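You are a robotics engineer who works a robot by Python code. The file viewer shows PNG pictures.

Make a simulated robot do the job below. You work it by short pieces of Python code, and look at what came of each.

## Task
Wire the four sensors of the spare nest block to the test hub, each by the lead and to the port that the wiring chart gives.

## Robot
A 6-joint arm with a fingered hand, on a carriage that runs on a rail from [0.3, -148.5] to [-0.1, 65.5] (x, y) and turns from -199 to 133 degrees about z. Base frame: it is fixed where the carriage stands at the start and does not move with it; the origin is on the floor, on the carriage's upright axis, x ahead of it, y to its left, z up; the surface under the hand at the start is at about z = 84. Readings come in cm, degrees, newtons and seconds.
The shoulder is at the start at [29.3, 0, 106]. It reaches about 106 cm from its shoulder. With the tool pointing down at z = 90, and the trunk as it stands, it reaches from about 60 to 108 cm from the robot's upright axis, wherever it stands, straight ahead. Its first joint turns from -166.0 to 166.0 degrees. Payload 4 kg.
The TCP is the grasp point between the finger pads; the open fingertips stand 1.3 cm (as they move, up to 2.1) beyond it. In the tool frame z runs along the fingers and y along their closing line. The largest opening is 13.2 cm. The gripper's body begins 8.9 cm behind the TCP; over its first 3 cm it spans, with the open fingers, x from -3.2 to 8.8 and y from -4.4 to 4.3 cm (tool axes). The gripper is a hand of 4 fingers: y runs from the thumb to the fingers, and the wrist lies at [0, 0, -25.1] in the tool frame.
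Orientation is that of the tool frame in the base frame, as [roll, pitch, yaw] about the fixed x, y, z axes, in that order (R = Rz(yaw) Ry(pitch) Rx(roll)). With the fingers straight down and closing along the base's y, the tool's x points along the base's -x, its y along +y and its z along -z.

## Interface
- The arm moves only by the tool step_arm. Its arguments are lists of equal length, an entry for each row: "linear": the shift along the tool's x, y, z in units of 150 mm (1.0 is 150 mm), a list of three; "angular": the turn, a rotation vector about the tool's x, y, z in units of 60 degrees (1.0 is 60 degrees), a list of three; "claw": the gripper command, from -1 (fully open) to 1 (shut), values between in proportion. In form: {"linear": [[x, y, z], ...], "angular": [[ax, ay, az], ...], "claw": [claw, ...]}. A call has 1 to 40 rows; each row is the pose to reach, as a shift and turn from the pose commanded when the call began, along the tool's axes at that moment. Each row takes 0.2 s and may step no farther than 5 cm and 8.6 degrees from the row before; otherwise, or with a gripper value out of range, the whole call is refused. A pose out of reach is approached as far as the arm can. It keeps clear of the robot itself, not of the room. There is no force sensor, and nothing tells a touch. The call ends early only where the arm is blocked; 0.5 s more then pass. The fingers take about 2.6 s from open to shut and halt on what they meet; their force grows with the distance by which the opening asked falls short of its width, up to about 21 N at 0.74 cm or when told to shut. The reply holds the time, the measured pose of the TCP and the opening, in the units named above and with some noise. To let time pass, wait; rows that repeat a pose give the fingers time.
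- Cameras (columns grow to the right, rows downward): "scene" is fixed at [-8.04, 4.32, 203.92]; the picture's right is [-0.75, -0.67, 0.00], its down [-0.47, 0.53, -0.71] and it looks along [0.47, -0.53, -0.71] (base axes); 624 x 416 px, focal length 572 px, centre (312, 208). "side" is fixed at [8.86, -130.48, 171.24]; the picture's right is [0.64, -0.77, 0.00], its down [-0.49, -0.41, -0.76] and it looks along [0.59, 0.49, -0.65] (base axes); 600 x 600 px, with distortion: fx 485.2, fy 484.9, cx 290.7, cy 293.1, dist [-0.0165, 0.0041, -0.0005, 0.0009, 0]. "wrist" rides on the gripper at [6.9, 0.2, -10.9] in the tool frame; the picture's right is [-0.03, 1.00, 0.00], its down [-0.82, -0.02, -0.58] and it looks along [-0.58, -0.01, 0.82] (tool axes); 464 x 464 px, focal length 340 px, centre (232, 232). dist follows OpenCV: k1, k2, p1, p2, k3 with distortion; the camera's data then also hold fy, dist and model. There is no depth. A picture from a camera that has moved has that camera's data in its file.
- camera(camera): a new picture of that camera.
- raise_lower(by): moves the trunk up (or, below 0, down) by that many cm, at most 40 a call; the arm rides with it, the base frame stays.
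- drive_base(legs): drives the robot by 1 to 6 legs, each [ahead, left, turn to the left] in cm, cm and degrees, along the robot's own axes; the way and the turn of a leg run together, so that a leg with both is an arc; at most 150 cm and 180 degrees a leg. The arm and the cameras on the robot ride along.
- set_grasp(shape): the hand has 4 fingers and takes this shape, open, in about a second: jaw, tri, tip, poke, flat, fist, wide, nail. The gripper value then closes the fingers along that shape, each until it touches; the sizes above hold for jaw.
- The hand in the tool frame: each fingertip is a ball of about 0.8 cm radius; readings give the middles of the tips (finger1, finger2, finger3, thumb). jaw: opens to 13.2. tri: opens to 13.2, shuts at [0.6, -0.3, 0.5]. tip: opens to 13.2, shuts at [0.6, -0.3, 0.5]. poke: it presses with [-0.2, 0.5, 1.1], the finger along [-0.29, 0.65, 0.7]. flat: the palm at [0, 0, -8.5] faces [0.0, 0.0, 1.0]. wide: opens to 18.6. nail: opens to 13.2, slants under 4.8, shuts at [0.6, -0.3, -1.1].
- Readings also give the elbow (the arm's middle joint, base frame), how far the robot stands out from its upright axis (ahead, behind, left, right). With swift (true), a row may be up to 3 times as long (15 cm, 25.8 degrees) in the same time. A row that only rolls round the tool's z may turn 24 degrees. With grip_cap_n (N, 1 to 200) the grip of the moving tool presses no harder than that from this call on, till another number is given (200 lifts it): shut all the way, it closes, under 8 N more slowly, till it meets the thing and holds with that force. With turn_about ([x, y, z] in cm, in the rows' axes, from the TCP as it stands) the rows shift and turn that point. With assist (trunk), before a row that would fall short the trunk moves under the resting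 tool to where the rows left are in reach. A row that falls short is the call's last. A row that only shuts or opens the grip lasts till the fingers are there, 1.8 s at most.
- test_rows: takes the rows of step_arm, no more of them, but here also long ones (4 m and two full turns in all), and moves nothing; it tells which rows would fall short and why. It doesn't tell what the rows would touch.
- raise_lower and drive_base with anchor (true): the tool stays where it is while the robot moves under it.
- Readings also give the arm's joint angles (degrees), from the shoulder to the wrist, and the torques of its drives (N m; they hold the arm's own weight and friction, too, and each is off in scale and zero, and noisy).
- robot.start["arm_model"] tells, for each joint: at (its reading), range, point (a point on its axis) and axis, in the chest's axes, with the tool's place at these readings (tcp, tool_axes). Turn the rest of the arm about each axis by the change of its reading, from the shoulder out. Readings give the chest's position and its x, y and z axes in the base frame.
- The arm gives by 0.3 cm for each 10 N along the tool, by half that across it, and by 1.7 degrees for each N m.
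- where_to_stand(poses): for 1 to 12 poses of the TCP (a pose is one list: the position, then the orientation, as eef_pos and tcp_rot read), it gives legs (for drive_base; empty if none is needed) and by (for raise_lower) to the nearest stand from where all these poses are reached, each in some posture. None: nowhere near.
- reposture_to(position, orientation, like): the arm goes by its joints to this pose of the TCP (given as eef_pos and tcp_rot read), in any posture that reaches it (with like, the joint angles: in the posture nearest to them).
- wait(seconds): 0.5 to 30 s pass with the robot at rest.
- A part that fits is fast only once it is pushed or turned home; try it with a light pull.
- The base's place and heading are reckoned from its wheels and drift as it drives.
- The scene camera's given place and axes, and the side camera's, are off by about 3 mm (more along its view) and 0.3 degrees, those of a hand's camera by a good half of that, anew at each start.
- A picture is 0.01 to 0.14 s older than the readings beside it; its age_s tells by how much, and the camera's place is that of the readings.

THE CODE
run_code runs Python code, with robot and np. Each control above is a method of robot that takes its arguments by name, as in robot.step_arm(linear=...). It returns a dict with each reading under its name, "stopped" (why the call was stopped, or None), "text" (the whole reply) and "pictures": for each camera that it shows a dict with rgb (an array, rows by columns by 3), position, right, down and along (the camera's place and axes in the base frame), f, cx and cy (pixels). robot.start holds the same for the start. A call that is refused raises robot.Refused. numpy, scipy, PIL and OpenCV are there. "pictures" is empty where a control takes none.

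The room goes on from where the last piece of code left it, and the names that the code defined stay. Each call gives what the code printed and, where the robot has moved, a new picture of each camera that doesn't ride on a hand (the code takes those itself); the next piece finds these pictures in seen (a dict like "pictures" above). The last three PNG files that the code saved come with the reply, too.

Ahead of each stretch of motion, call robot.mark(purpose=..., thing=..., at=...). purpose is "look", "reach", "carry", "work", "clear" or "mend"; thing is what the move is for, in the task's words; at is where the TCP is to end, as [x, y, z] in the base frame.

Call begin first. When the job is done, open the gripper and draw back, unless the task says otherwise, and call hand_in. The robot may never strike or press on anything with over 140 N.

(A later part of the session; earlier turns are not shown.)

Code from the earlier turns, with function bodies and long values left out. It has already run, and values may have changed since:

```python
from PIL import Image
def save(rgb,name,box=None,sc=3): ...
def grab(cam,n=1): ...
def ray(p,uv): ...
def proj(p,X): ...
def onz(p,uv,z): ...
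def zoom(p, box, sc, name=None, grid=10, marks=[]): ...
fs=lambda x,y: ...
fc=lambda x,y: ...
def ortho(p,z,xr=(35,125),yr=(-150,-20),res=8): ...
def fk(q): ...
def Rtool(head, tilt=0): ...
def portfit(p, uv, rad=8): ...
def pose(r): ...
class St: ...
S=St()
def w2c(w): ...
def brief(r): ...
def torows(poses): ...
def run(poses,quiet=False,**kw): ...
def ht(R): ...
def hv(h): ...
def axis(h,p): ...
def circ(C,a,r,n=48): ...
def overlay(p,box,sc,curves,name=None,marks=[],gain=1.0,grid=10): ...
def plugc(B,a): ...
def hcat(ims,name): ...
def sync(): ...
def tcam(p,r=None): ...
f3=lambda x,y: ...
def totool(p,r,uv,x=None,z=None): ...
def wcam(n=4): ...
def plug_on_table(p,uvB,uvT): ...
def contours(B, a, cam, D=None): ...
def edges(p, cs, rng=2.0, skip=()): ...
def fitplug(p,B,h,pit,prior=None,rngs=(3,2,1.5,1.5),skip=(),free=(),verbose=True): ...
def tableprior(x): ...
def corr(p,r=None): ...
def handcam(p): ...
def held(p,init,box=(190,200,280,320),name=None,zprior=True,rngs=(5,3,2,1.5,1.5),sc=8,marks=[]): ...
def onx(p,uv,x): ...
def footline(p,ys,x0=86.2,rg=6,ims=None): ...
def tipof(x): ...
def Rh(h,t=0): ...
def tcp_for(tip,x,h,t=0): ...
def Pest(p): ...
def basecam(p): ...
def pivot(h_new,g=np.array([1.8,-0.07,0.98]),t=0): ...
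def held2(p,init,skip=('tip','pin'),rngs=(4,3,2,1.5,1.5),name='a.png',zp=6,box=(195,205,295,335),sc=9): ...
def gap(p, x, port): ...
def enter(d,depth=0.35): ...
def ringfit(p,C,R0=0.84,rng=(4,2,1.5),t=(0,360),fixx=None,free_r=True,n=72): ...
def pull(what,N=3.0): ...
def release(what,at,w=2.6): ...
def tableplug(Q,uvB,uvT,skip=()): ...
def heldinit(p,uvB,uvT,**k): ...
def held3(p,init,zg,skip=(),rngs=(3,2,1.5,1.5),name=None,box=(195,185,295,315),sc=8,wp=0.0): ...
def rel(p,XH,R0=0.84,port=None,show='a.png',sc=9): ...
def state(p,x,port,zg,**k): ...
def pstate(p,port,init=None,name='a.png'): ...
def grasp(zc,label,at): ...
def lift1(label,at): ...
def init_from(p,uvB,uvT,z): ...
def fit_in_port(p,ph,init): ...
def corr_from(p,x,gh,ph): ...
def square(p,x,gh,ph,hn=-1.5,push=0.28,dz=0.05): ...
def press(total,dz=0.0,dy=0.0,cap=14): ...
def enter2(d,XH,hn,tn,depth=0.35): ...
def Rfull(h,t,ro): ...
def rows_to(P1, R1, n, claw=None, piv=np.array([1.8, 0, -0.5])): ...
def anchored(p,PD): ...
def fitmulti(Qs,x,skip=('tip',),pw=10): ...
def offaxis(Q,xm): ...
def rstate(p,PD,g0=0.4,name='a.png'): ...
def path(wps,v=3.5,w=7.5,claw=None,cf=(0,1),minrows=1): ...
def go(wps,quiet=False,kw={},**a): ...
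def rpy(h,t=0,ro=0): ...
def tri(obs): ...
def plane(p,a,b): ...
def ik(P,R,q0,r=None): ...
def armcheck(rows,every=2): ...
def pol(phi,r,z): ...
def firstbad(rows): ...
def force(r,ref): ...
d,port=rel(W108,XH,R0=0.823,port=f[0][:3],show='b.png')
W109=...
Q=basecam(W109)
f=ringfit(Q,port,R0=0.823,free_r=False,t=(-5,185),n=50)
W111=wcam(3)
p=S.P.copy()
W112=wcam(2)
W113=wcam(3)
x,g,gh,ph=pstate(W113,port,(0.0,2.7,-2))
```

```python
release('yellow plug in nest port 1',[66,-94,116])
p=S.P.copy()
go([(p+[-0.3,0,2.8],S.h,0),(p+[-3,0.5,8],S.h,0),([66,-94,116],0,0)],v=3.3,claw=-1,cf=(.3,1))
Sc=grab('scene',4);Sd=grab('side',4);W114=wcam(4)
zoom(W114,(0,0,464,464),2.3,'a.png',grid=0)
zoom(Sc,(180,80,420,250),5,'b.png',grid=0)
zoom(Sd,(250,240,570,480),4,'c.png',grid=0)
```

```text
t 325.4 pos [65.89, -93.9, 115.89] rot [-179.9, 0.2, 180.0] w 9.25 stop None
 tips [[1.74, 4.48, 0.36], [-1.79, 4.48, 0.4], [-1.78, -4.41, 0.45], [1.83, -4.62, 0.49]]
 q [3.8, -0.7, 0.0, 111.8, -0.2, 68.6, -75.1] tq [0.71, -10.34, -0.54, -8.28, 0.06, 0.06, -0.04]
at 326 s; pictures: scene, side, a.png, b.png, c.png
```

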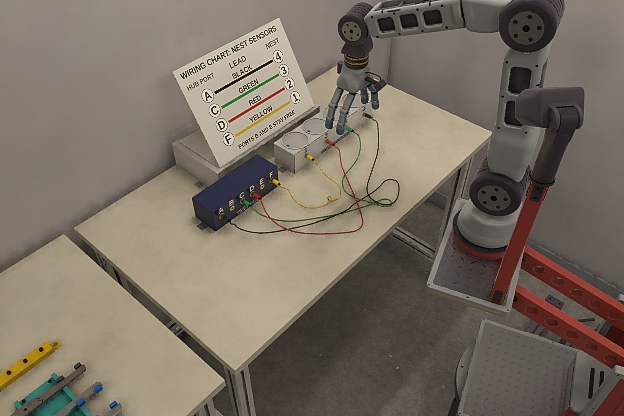

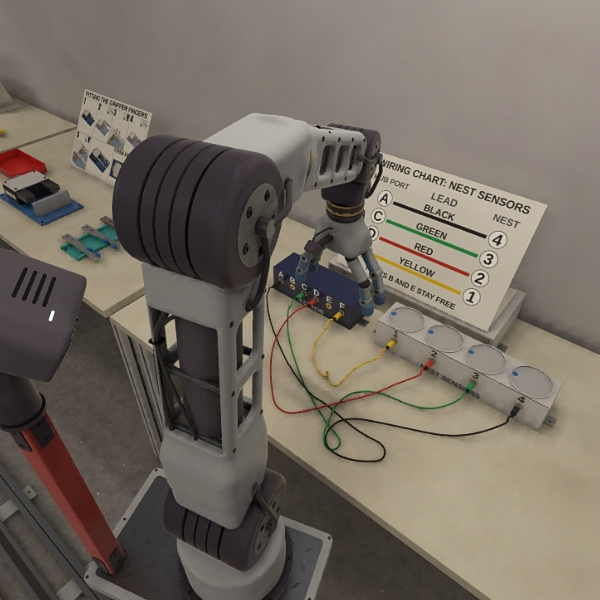

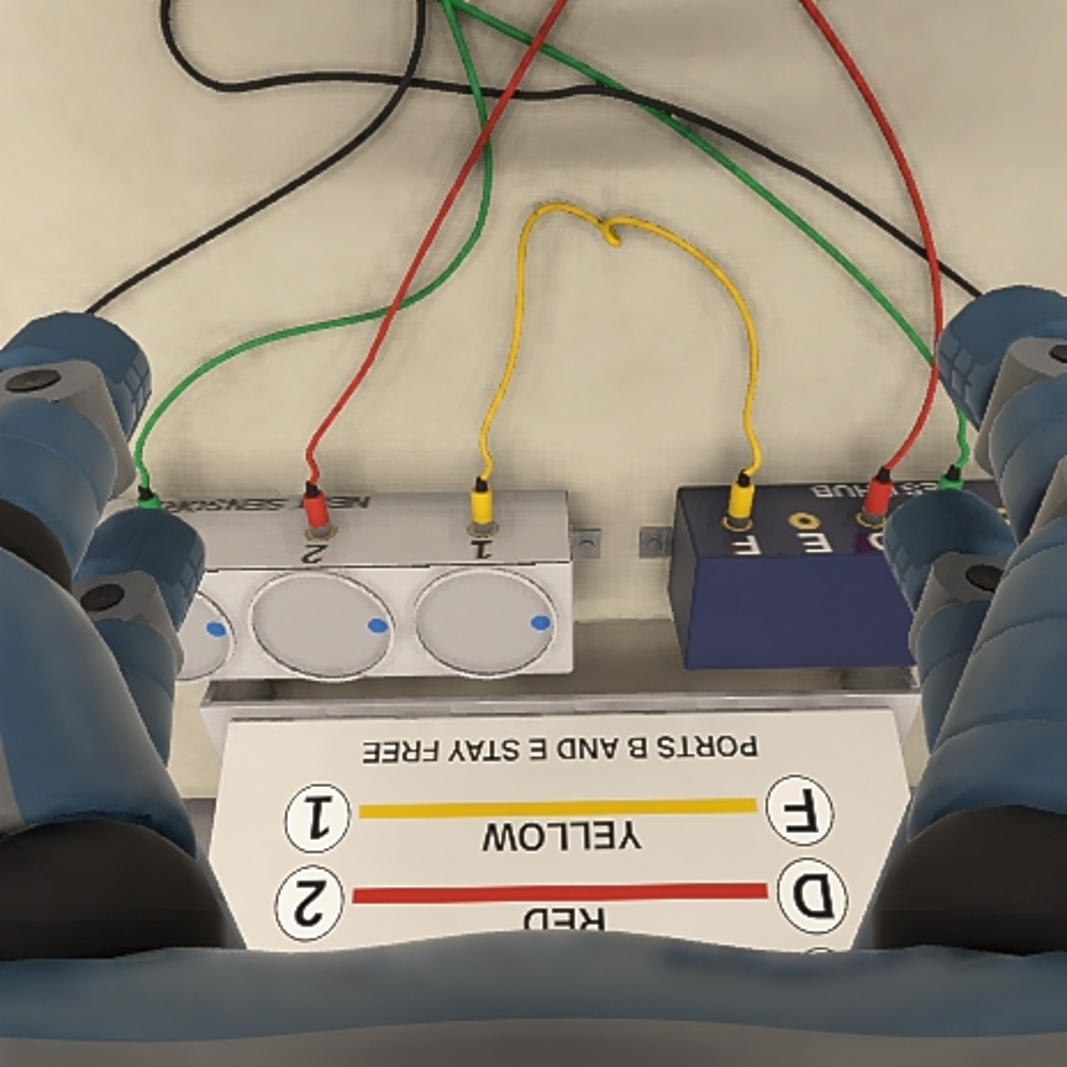

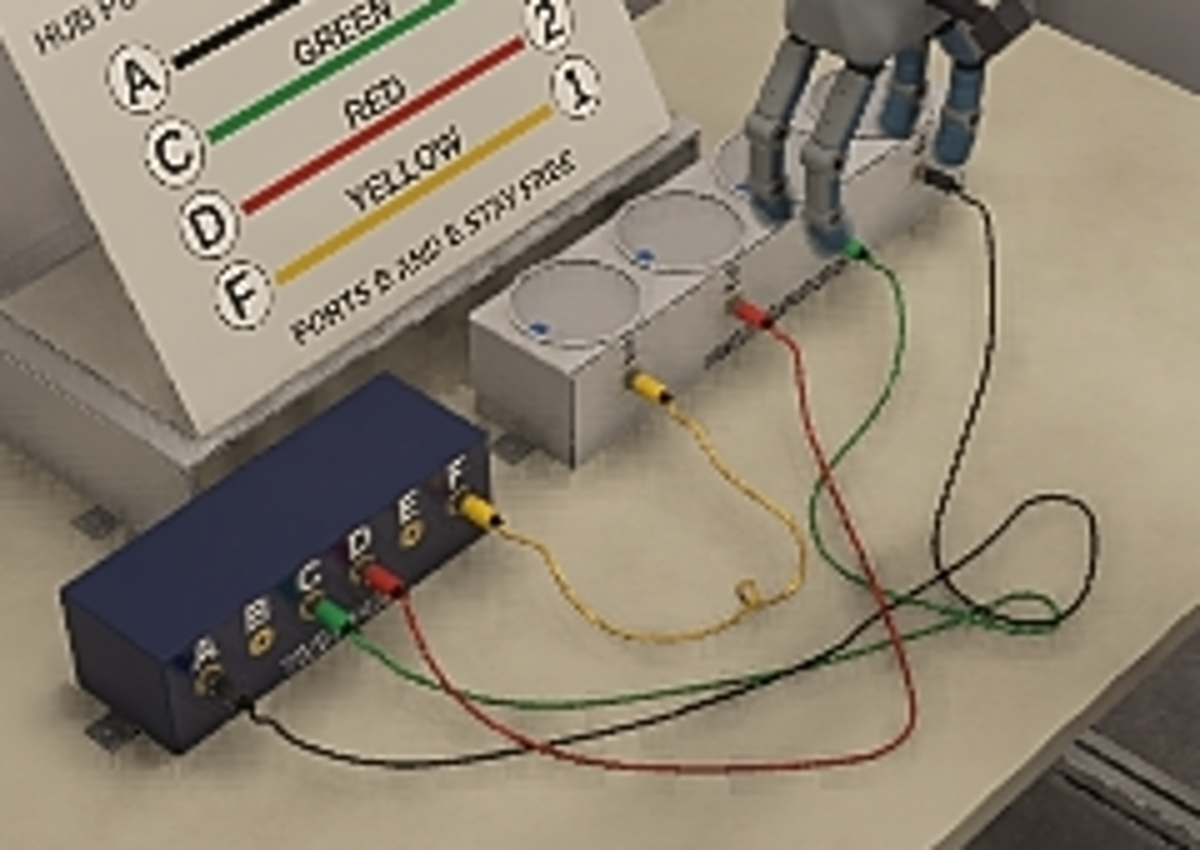

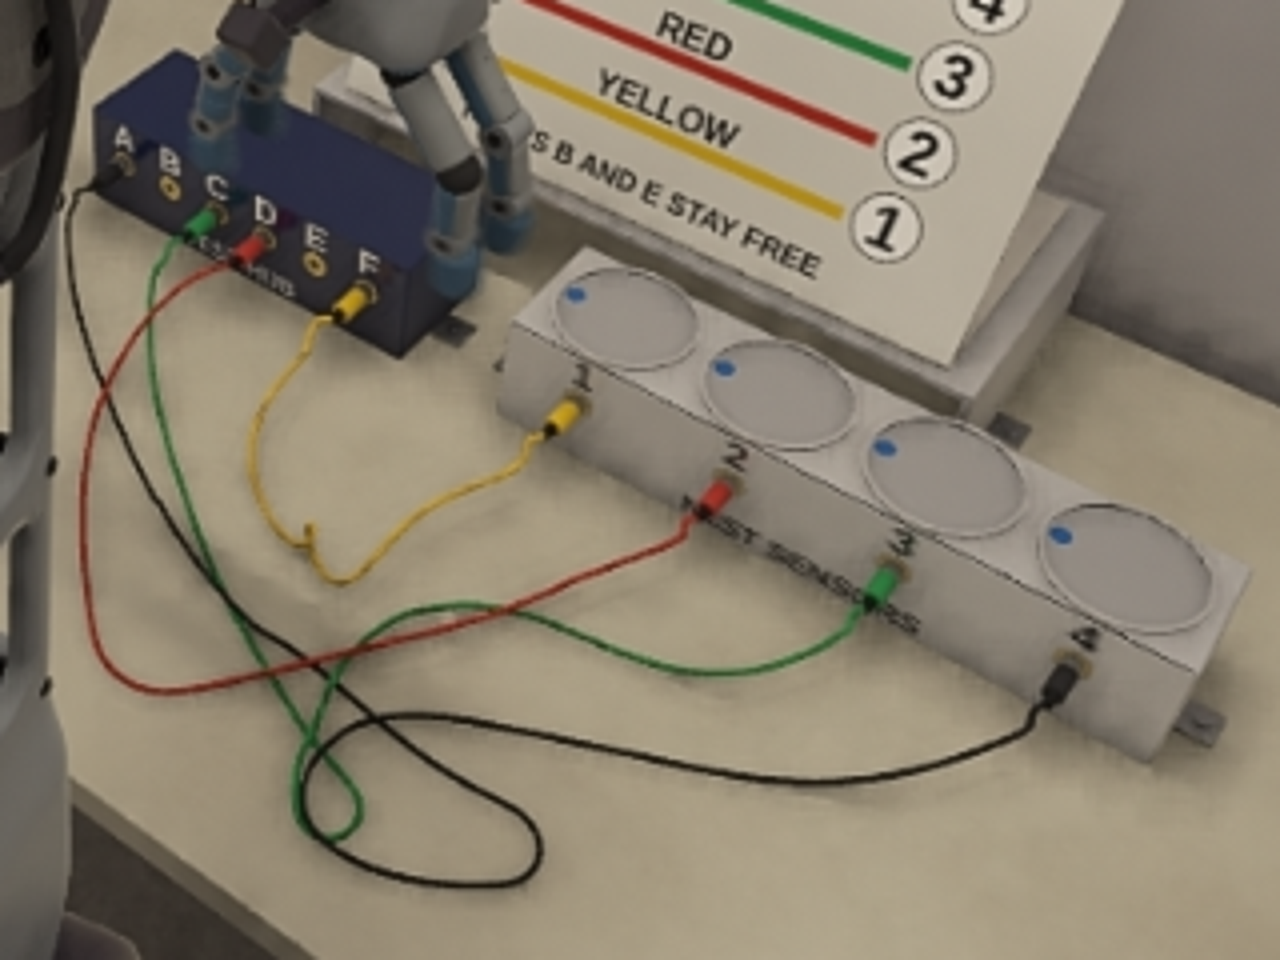

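```python
Sc=grab('scene',4);Sd=grab('side',4);W115=wcam(3)
ims=[ortho(p_,88.66,xr=(79,89),yr=(-131,-58),res=19) for p_ in(Sc,Sd,basecam(W115))]
im=Image.new('RGB',(ims[0].width,sum(i.height for i in ims)));y=0
for i in ims: im.paste(i,(0,y));y+=i.height
im.save('a.png')
p0=robot.start['pictures'];out=[]
for a,b in((Sc,p0['scene']),(Sd,p0['side'])):
    out.append(Image.fromarray(np.clip(np.abs(a['rgb']-b['rgb'].astype(float))*3,0,255).astype(np.uint8)))
hcat(out,'b.png')
```

```text
at 326 s; pictures: a.png, b.png
```

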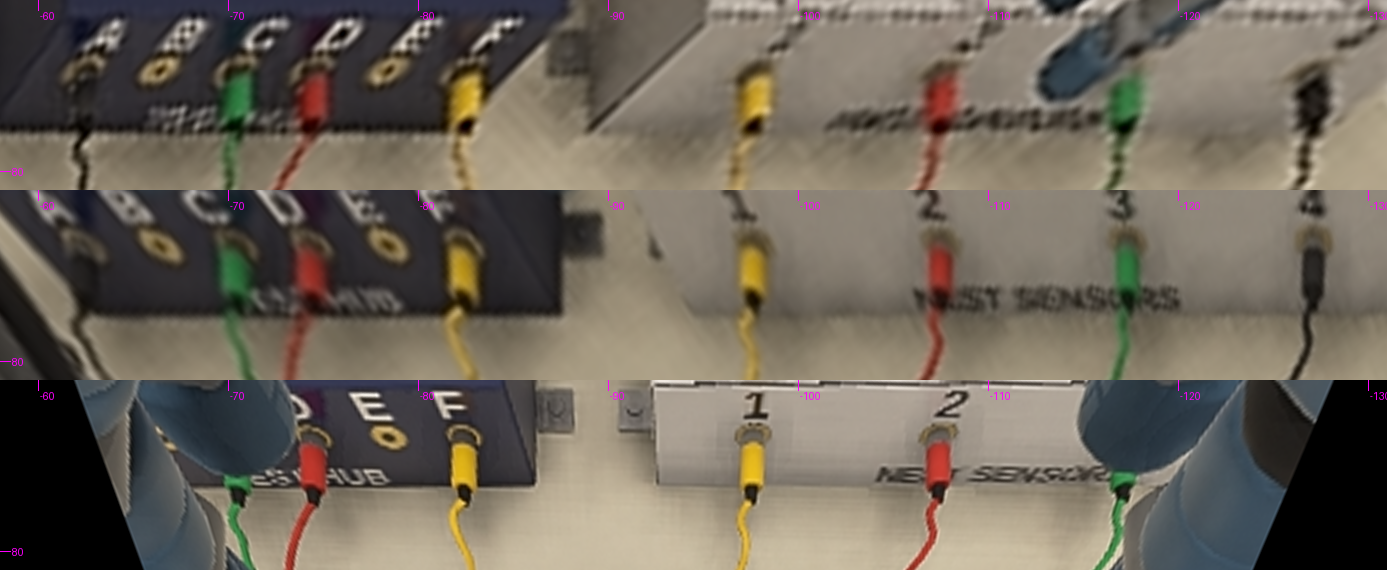

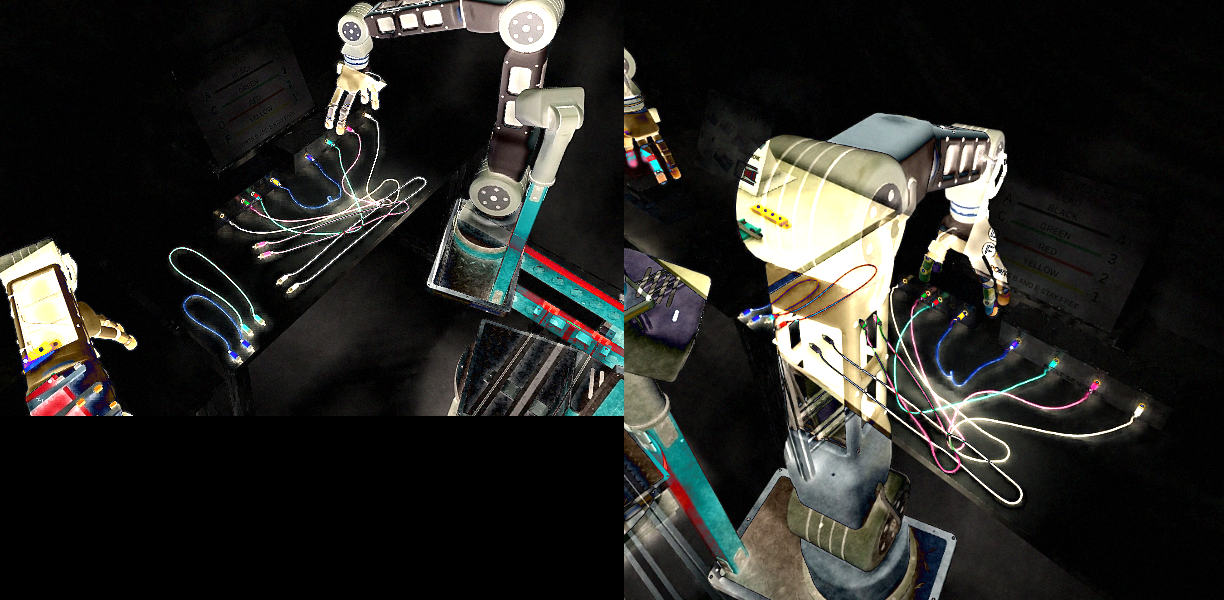

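Request:
hand_in()

```text
Handed in.
```

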